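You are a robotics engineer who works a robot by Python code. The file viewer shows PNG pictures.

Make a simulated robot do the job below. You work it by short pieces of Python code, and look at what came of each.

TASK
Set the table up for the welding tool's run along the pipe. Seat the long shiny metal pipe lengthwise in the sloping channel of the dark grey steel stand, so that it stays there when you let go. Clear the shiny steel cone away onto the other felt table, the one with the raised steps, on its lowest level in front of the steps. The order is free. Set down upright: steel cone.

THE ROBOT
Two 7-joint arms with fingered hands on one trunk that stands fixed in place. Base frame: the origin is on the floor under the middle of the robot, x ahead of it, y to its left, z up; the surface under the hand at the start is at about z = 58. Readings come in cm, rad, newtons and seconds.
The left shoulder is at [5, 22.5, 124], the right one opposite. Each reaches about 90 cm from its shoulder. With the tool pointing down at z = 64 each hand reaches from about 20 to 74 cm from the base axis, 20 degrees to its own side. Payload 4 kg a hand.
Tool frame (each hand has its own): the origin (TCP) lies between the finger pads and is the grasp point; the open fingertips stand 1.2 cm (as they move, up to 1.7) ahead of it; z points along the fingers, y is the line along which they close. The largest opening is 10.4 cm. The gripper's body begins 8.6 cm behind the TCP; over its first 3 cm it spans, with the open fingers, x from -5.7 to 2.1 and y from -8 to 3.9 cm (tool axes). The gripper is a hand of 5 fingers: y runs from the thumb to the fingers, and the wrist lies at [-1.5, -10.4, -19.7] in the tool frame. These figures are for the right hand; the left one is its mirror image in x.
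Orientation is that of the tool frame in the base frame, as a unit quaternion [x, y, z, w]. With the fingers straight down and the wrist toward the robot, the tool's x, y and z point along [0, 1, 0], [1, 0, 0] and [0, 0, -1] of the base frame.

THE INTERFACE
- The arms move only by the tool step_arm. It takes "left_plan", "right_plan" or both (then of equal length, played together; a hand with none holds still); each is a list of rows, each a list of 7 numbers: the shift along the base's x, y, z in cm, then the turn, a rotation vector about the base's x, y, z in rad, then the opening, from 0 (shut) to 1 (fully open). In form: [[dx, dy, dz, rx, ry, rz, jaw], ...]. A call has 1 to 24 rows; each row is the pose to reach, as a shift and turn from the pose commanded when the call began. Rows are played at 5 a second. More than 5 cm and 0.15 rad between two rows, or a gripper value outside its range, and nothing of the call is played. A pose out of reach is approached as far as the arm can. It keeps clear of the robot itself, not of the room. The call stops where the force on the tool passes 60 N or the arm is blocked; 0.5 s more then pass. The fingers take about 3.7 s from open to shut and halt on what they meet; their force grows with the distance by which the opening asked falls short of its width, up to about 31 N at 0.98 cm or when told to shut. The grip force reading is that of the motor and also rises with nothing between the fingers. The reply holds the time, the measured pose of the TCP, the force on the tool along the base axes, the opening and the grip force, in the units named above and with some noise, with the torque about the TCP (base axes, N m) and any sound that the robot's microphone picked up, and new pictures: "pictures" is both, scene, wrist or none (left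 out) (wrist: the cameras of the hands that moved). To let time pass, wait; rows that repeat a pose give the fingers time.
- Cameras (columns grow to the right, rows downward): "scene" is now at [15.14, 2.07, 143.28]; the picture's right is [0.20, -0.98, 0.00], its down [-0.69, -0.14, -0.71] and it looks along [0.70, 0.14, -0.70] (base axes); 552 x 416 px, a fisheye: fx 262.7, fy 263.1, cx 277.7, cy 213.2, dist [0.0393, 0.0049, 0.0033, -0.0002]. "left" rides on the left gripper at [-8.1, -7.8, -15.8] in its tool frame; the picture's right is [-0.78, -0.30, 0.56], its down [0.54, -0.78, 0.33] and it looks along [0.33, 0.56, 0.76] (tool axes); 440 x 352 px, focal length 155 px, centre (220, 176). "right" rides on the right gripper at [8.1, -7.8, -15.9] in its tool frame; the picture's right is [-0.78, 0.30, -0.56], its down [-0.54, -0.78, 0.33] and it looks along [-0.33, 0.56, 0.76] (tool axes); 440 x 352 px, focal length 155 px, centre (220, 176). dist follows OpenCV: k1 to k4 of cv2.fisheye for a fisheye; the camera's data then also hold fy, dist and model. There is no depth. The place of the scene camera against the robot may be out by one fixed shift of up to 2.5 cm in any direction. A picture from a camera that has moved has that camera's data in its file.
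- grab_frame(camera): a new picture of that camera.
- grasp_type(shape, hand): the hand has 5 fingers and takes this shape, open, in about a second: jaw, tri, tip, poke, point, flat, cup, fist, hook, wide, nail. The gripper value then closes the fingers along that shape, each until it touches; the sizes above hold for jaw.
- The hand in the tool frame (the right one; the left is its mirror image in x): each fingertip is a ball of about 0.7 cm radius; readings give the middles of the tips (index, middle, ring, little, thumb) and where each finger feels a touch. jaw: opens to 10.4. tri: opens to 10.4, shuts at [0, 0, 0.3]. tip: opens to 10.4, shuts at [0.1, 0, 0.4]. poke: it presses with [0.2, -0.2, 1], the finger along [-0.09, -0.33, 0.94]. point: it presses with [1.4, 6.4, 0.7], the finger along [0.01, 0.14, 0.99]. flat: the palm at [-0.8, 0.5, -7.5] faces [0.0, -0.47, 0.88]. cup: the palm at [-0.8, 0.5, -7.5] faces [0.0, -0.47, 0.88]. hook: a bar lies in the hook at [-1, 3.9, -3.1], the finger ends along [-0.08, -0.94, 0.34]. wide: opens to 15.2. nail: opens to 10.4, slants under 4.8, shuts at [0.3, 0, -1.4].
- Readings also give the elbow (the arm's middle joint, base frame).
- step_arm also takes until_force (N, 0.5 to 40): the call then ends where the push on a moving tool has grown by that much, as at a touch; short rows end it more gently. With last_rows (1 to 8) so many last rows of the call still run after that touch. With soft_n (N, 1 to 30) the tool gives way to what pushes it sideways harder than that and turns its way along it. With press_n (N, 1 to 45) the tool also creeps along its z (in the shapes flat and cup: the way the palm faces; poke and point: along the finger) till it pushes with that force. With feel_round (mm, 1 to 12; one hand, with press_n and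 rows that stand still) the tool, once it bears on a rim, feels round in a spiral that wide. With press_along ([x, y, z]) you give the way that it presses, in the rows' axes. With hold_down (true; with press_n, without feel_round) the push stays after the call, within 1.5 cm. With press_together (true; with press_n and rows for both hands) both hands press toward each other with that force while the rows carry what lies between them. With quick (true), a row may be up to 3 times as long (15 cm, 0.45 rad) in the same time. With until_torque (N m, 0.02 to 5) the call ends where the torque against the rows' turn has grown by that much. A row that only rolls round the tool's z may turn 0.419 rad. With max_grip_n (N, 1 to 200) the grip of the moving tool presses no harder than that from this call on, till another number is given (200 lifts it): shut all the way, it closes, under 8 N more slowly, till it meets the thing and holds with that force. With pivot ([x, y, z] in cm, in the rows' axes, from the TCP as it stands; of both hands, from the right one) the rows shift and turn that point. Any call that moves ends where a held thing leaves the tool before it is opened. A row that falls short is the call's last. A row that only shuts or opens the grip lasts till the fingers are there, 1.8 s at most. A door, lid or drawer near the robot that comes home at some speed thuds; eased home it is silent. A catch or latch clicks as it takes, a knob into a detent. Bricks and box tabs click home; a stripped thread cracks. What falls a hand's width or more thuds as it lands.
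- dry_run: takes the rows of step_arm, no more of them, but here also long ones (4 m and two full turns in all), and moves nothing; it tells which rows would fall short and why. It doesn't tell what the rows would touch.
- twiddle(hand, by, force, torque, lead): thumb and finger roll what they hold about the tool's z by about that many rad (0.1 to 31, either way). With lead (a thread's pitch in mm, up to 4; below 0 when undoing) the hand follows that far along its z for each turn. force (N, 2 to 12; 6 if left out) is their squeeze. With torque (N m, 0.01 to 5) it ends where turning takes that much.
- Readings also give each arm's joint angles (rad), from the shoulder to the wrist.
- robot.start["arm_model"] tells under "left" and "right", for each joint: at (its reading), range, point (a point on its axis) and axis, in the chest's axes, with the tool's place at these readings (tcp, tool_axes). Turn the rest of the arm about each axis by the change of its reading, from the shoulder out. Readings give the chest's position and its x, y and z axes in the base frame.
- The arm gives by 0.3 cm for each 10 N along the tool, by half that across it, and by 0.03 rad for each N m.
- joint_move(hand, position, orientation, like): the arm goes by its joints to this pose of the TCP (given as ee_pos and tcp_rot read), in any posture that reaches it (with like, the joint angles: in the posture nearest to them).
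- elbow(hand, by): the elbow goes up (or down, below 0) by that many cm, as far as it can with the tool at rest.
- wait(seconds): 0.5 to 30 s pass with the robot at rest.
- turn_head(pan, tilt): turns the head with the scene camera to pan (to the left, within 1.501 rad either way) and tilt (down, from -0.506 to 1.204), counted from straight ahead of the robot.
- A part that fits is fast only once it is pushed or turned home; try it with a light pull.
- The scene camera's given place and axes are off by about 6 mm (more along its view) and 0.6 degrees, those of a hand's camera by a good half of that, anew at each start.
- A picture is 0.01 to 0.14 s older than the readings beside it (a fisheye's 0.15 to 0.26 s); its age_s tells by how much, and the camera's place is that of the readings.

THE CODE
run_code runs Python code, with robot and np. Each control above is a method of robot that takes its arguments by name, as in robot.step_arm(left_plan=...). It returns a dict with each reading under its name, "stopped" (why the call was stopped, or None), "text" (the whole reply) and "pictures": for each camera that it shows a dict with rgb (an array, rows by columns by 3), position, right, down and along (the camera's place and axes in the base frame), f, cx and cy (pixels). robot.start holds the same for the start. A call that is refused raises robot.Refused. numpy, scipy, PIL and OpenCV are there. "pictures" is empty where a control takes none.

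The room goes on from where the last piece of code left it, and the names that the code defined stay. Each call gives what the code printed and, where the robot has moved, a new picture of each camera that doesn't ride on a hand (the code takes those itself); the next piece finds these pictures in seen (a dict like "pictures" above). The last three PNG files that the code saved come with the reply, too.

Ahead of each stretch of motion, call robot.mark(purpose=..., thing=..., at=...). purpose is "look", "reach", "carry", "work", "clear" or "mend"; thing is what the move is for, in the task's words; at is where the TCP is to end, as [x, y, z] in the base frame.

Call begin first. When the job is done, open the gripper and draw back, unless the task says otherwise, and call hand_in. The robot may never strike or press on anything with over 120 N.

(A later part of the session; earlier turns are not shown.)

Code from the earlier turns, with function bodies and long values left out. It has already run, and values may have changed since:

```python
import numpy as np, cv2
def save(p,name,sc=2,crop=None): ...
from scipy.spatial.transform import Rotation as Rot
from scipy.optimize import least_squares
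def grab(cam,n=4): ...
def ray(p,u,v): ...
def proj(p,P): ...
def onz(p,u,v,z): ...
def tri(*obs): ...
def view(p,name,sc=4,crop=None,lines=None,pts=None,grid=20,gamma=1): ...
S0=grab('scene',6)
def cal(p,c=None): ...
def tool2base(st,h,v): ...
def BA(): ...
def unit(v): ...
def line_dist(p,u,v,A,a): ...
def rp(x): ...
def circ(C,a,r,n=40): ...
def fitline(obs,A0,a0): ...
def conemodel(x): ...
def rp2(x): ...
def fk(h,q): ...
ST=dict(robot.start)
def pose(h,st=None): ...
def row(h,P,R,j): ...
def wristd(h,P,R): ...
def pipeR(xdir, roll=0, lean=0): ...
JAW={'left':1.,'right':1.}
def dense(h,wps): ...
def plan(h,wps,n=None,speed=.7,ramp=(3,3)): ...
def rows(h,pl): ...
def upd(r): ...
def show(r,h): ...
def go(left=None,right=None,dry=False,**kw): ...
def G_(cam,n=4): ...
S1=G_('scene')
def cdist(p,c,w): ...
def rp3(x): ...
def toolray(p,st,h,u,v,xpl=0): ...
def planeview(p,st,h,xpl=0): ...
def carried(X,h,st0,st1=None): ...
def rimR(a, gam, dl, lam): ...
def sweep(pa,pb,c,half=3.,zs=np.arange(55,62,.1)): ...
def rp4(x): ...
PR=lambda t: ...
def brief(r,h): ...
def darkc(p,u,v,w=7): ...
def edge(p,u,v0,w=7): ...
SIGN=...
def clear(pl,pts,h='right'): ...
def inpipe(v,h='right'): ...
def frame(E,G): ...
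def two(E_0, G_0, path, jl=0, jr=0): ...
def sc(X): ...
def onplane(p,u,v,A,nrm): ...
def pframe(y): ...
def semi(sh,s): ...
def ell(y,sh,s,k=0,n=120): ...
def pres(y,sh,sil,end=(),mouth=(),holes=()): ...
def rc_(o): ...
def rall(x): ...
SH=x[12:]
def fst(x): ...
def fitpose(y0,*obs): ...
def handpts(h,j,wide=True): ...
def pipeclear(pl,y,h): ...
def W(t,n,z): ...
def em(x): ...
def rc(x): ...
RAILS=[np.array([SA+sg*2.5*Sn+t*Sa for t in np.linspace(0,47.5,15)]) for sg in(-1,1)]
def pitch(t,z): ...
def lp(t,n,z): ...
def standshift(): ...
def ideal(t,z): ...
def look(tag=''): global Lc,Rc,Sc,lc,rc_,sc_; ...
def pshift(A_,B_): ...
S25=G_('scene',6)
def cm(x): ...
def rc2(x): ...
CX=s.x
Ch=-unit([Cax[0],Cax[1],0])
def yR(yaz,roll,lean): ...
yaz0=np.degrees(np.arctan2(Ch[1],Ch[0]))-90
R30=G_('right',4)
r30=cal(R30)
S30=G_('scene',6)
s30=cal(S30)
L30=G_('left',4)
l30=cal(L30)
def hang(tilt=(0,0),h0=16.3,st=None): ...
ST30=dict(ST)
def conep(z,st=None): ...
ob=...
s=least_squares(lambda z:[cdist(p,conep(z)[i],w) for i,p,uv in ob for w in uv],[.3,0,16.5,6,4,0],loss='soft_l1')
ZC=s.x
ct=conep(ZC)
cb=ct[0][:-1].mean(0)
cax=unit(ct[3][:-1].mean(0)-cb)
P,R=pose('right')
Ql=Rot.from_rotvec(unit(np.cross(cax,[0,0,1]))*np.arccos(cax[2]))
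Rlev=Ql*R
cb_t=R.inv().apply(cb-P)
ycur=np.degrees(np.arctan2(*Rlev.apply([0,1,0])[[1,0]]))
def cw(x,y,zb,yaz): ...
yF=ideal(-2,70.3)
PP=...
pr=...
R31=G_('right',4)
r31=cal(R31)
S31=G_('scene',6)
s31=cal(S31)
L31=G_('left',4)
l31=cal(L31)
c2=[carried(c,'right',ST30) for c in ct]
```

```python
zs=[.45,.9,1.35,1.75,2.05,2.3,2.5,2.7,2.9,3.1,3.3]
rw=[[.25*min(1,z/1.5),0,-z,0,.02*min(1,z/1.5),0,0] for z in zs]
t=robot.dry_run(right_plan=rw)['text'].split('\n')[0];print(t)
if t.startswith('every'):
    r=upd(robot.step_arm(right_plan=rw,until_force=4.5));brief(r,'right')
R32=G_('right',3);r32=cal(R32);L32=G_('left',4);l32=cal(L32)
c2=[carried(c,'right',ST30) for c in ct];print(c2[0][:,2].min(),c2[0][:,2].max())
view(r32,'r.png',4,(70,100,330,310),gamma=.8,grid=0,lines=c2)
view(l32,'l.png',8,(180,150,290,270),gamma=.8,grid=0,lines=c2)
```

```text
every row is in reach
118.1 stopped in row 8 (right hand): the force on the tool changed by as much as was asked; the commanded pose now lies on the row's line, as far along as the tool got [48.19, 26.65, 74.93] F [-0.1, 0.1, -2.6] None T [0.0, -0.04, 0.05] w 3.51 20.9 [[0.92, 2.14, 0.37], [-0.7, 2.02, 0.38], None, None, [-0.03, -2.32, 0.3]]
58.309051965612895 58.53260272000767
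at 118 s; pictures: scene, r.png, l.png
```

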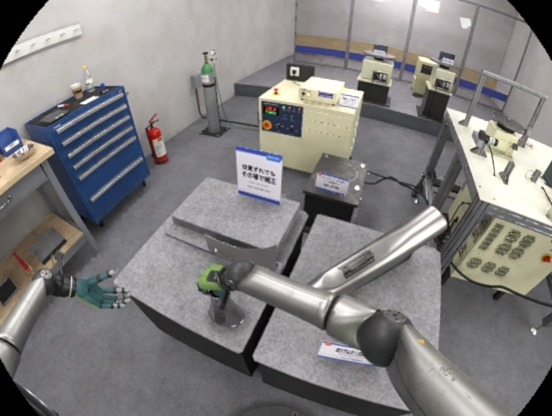

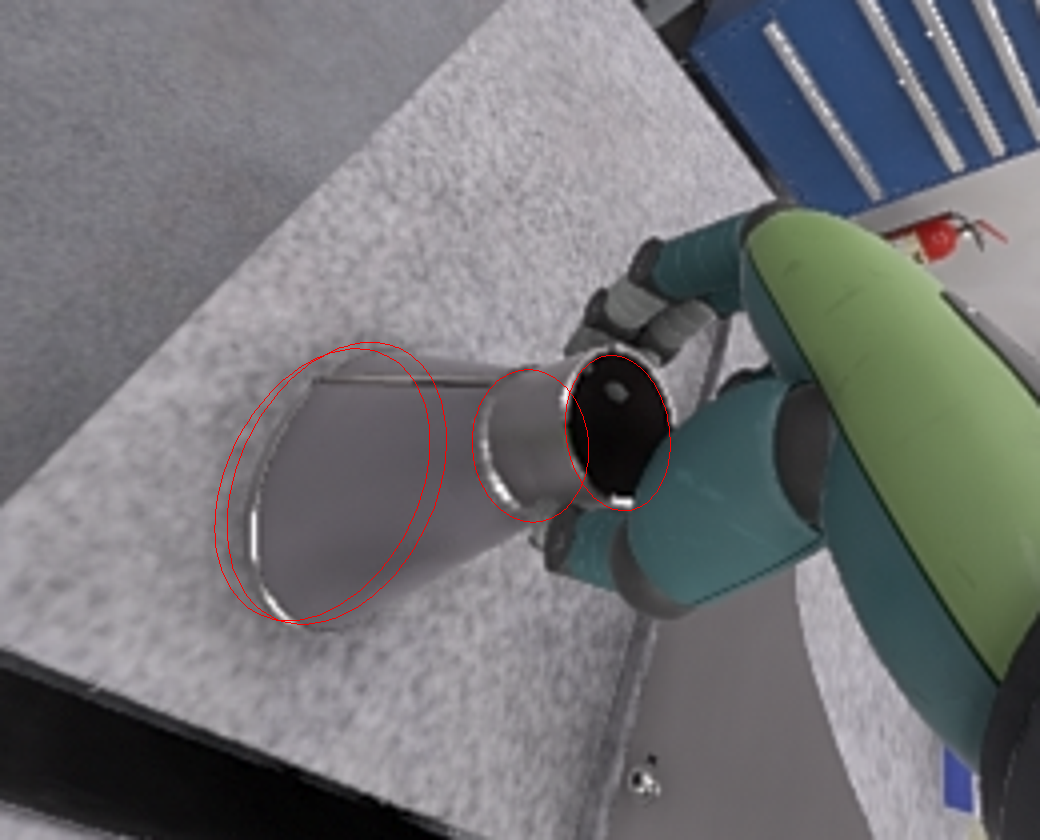

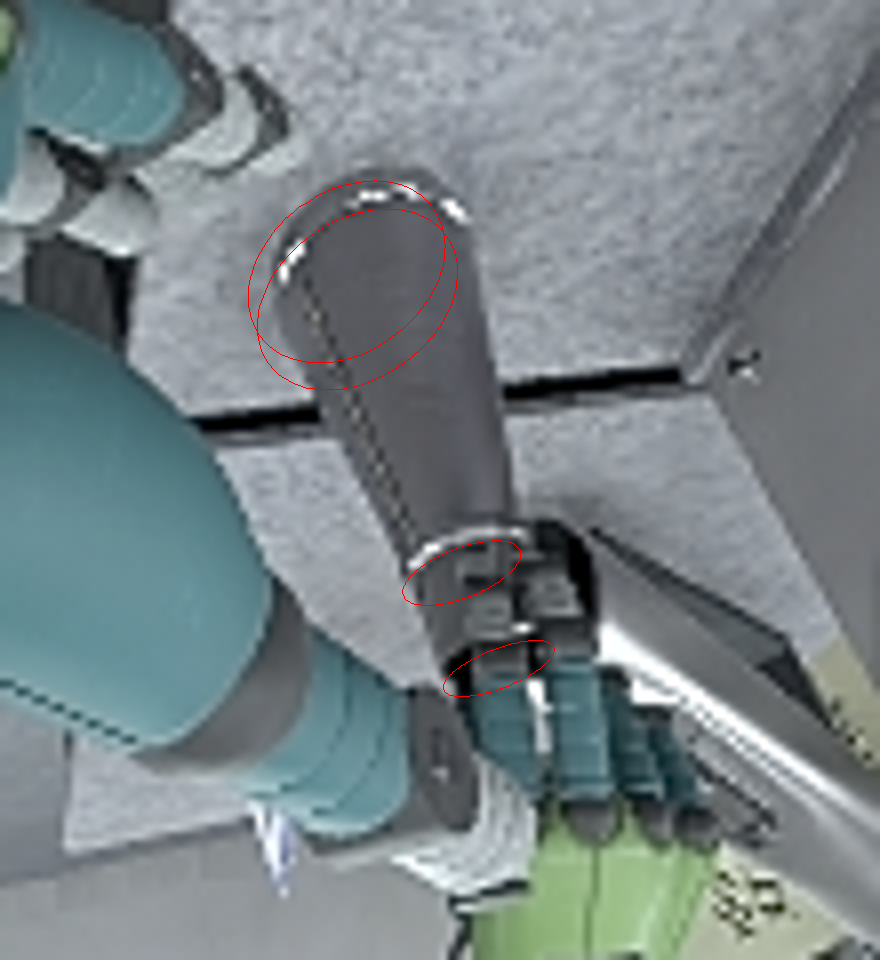

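```python
robot.mark(purpose='clear',thing='shiny steel cone',at=[44,-4,96])
r=upd(robot.step_arm(right_plan=[[0,0,-.15,0,0,0,0],[0,0,-.18,0,0,0,0],[0,0,-.18,0,0,0,.5],[0,0,-.18,0,0,0,.72]],max_grip_n=200));brief(r,'right');JAW['right']=.72
if not r.get('right_touch') and r['right_grip_width']>6.5:
    P,R=pose('right')
    pr=plan('right',[(P+[0,0,6],R,.9),(P+[-.5,-5,12],R,1),(np.array([44,-4,96.]),yR(40,0,0),1)],speed=.65,ramp=(4,3))
    if go(right=pr,dry=True): r=go(right=pr)
S33=G_('scene',8);s33=cal(S33);L33=G_('left',6);l33=cal(L33);R33=G_('right',4);r33=cal(R33)
view(s33,'s.png',4,(120,170,470,416),gamma=.8,grid=0)
view(l33,'l.png',7,(180,150,320,280),gamma=.8,grid=10)
view(r33,'r.png',3,gamma=.8,grid=0,lines=RAILS)
```

```text
120.3 None [48.16, 26.61, 74.56] F [-0.3, -0.6, 0.7] [-0.26, -0.24, 0.2] T [0.0, 0.01, -0.01] w 7.57 0.0 None
17 every row is in reach
t 124.2 stopped None
right_ee_pos: [43.83, -3.71, 96.04]
right_tcp_rot: [0.426, 0.905, 0.002, 0.002]
right_wrist_force: [-0.2, -0.2, -0.4]
right_ft_torque: [0.01, 0.0, -0.01]
right_grip_width: 9.69
right_finger_force: 0.1
right_shape: tri
right_fingertips: [[0.87, 5.83, 0.25], [-0.79, 5.87, 0.44], [-2.54, -0.75, -5.58], [-3.53, -0.83, -6.26], [0.02, -5.82, 0.05]]
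right_joint angles: [0.977, 0.682, -1.201, 2.199, 0.768, -1.297, 0.7]
right_elbow: [28.94, -43.15, 108.46]
right joints allow a turn about the tool's z of: [2.094, -3.665]
at 124 s; pictures: scene, s.png, l.png, r.png
```

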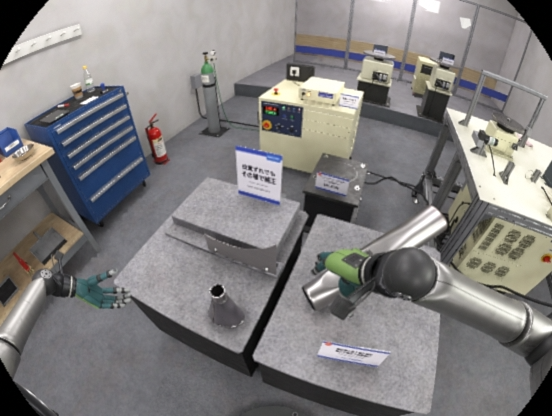

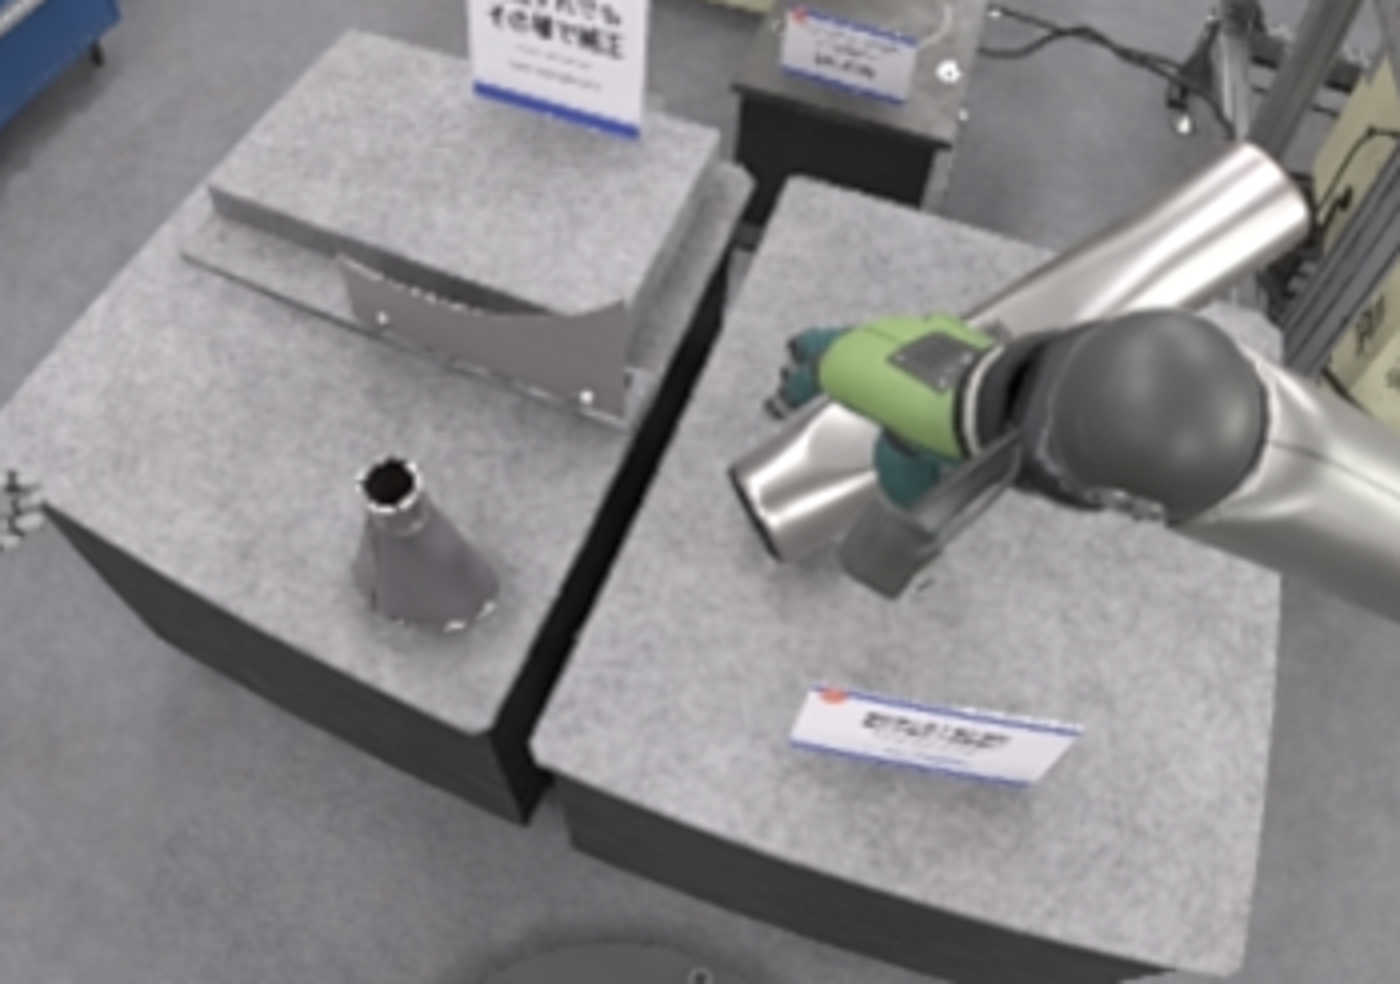

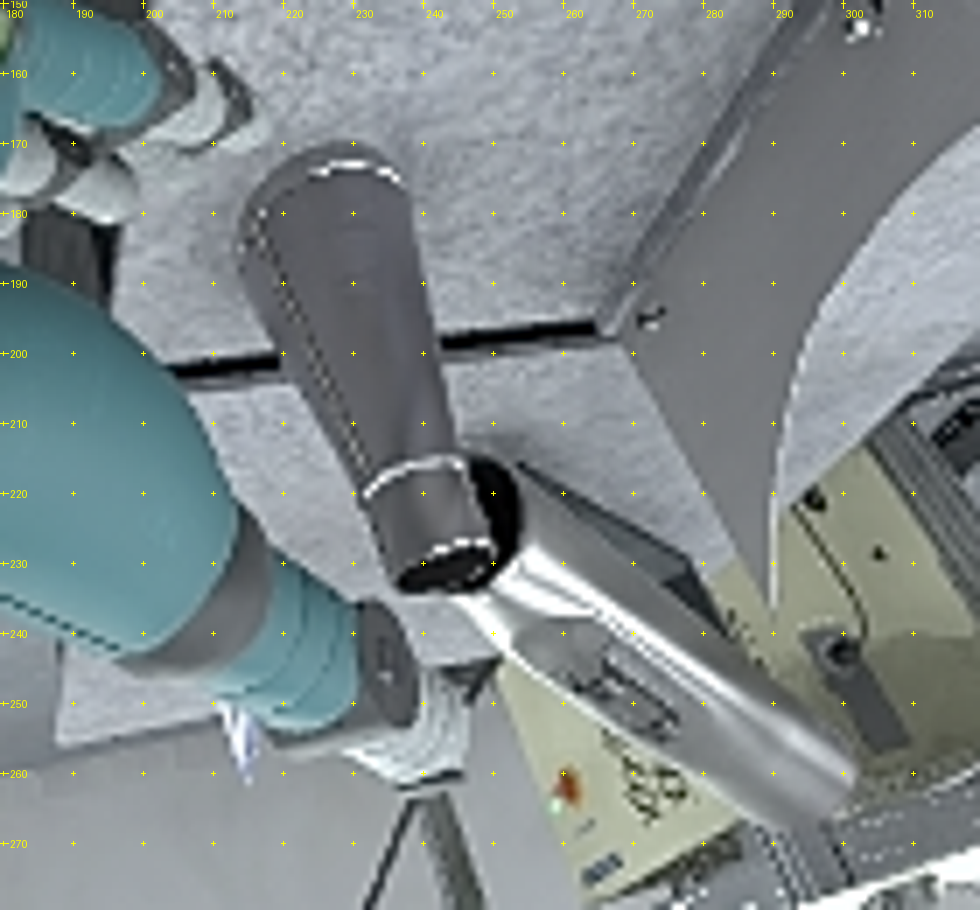

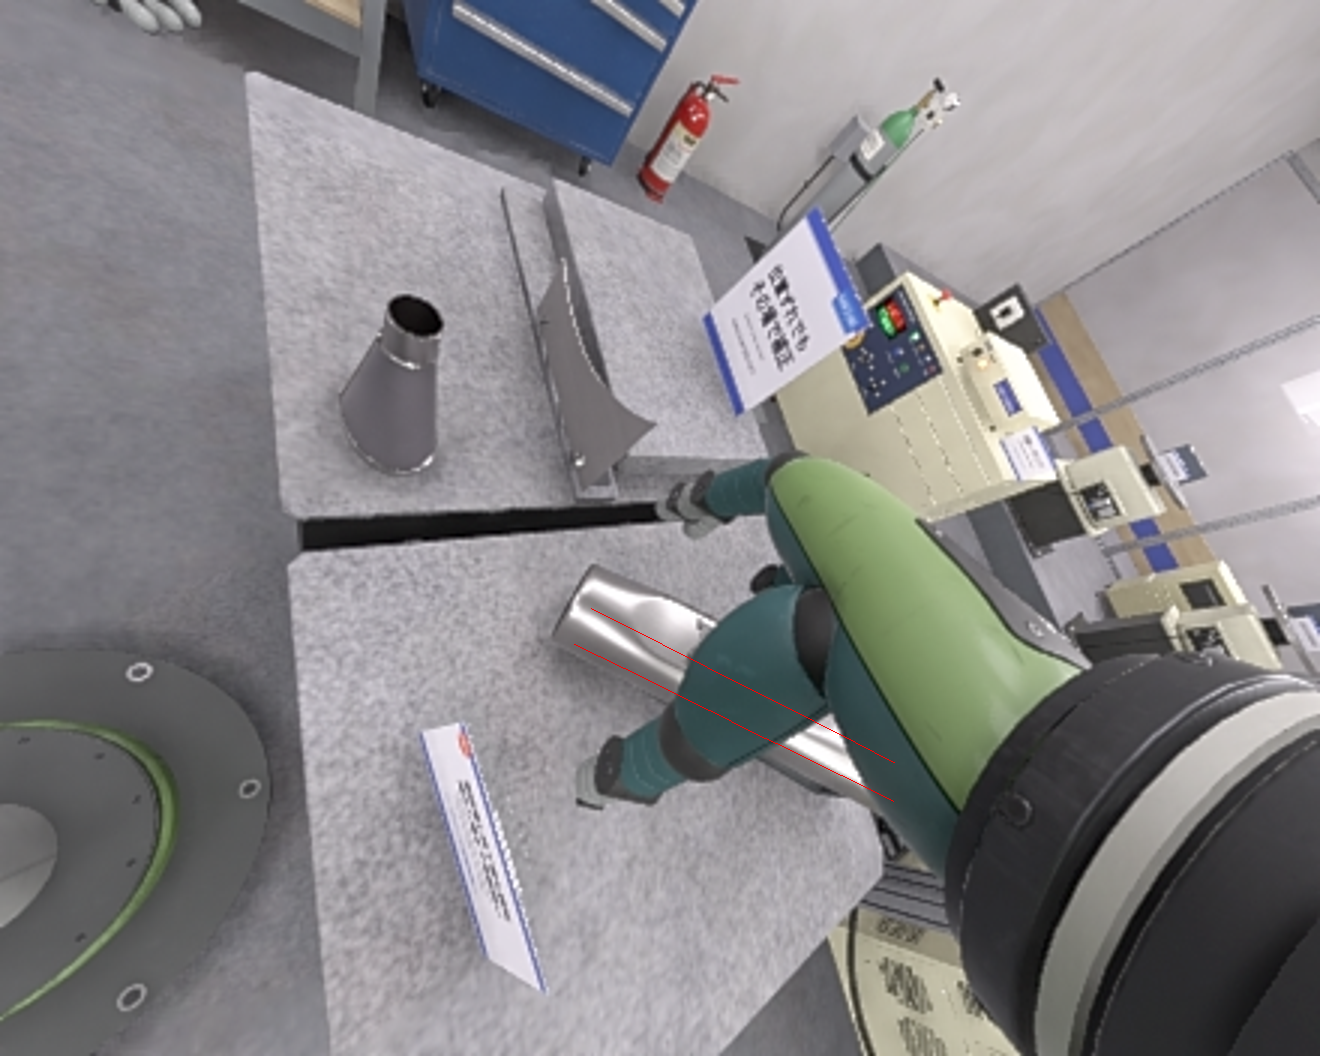

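```python
def shift(A_,B_,c):
    a_=A_['rgb'][c[1]:c[3],c[0]:c[2]].mean(2).astype(np.float32);b_=B_['rgb'][c[1]:c[3],c[0]:c[2]].mean(2).astype(np.float32)
    return cv2.findTransformECC(a_,b_,np.eye(2,3,dtype=np.float32),cv2.MOTION_TRANSLATION)[1][:,2]
print('pipe top',shift(S25,S33,(405,200,452,240)),'pipe low',shift(S25,S33,(296,280,326,314)))
print('small sign',shift(S0,S33,(310,335,395,372)),'plate',shift(S1,S33,(235,238,282,280)),'big sign',shift(S1,S33,(232,142,286,208)))
print('cone top',tri((s33,217,290.5),(l33,243,230.5),(r33,138,105)))
```

```text
pipe top [ 0.01 -0.02] pipe low [ 0.06 -0.02]
small sign [0.06 0.01] plate [-0.25 -0.17] big sign [-0.06  0.02]
cone top (array([48.2, 26.4, 76.4]), [[-0.5, -0.2], [-0.3, 0.1], [0.5, 0.6]])
at 124 s; pictures: none, as the robot has not moved
```

Request:
hand_in()

```text
Handed in.
```

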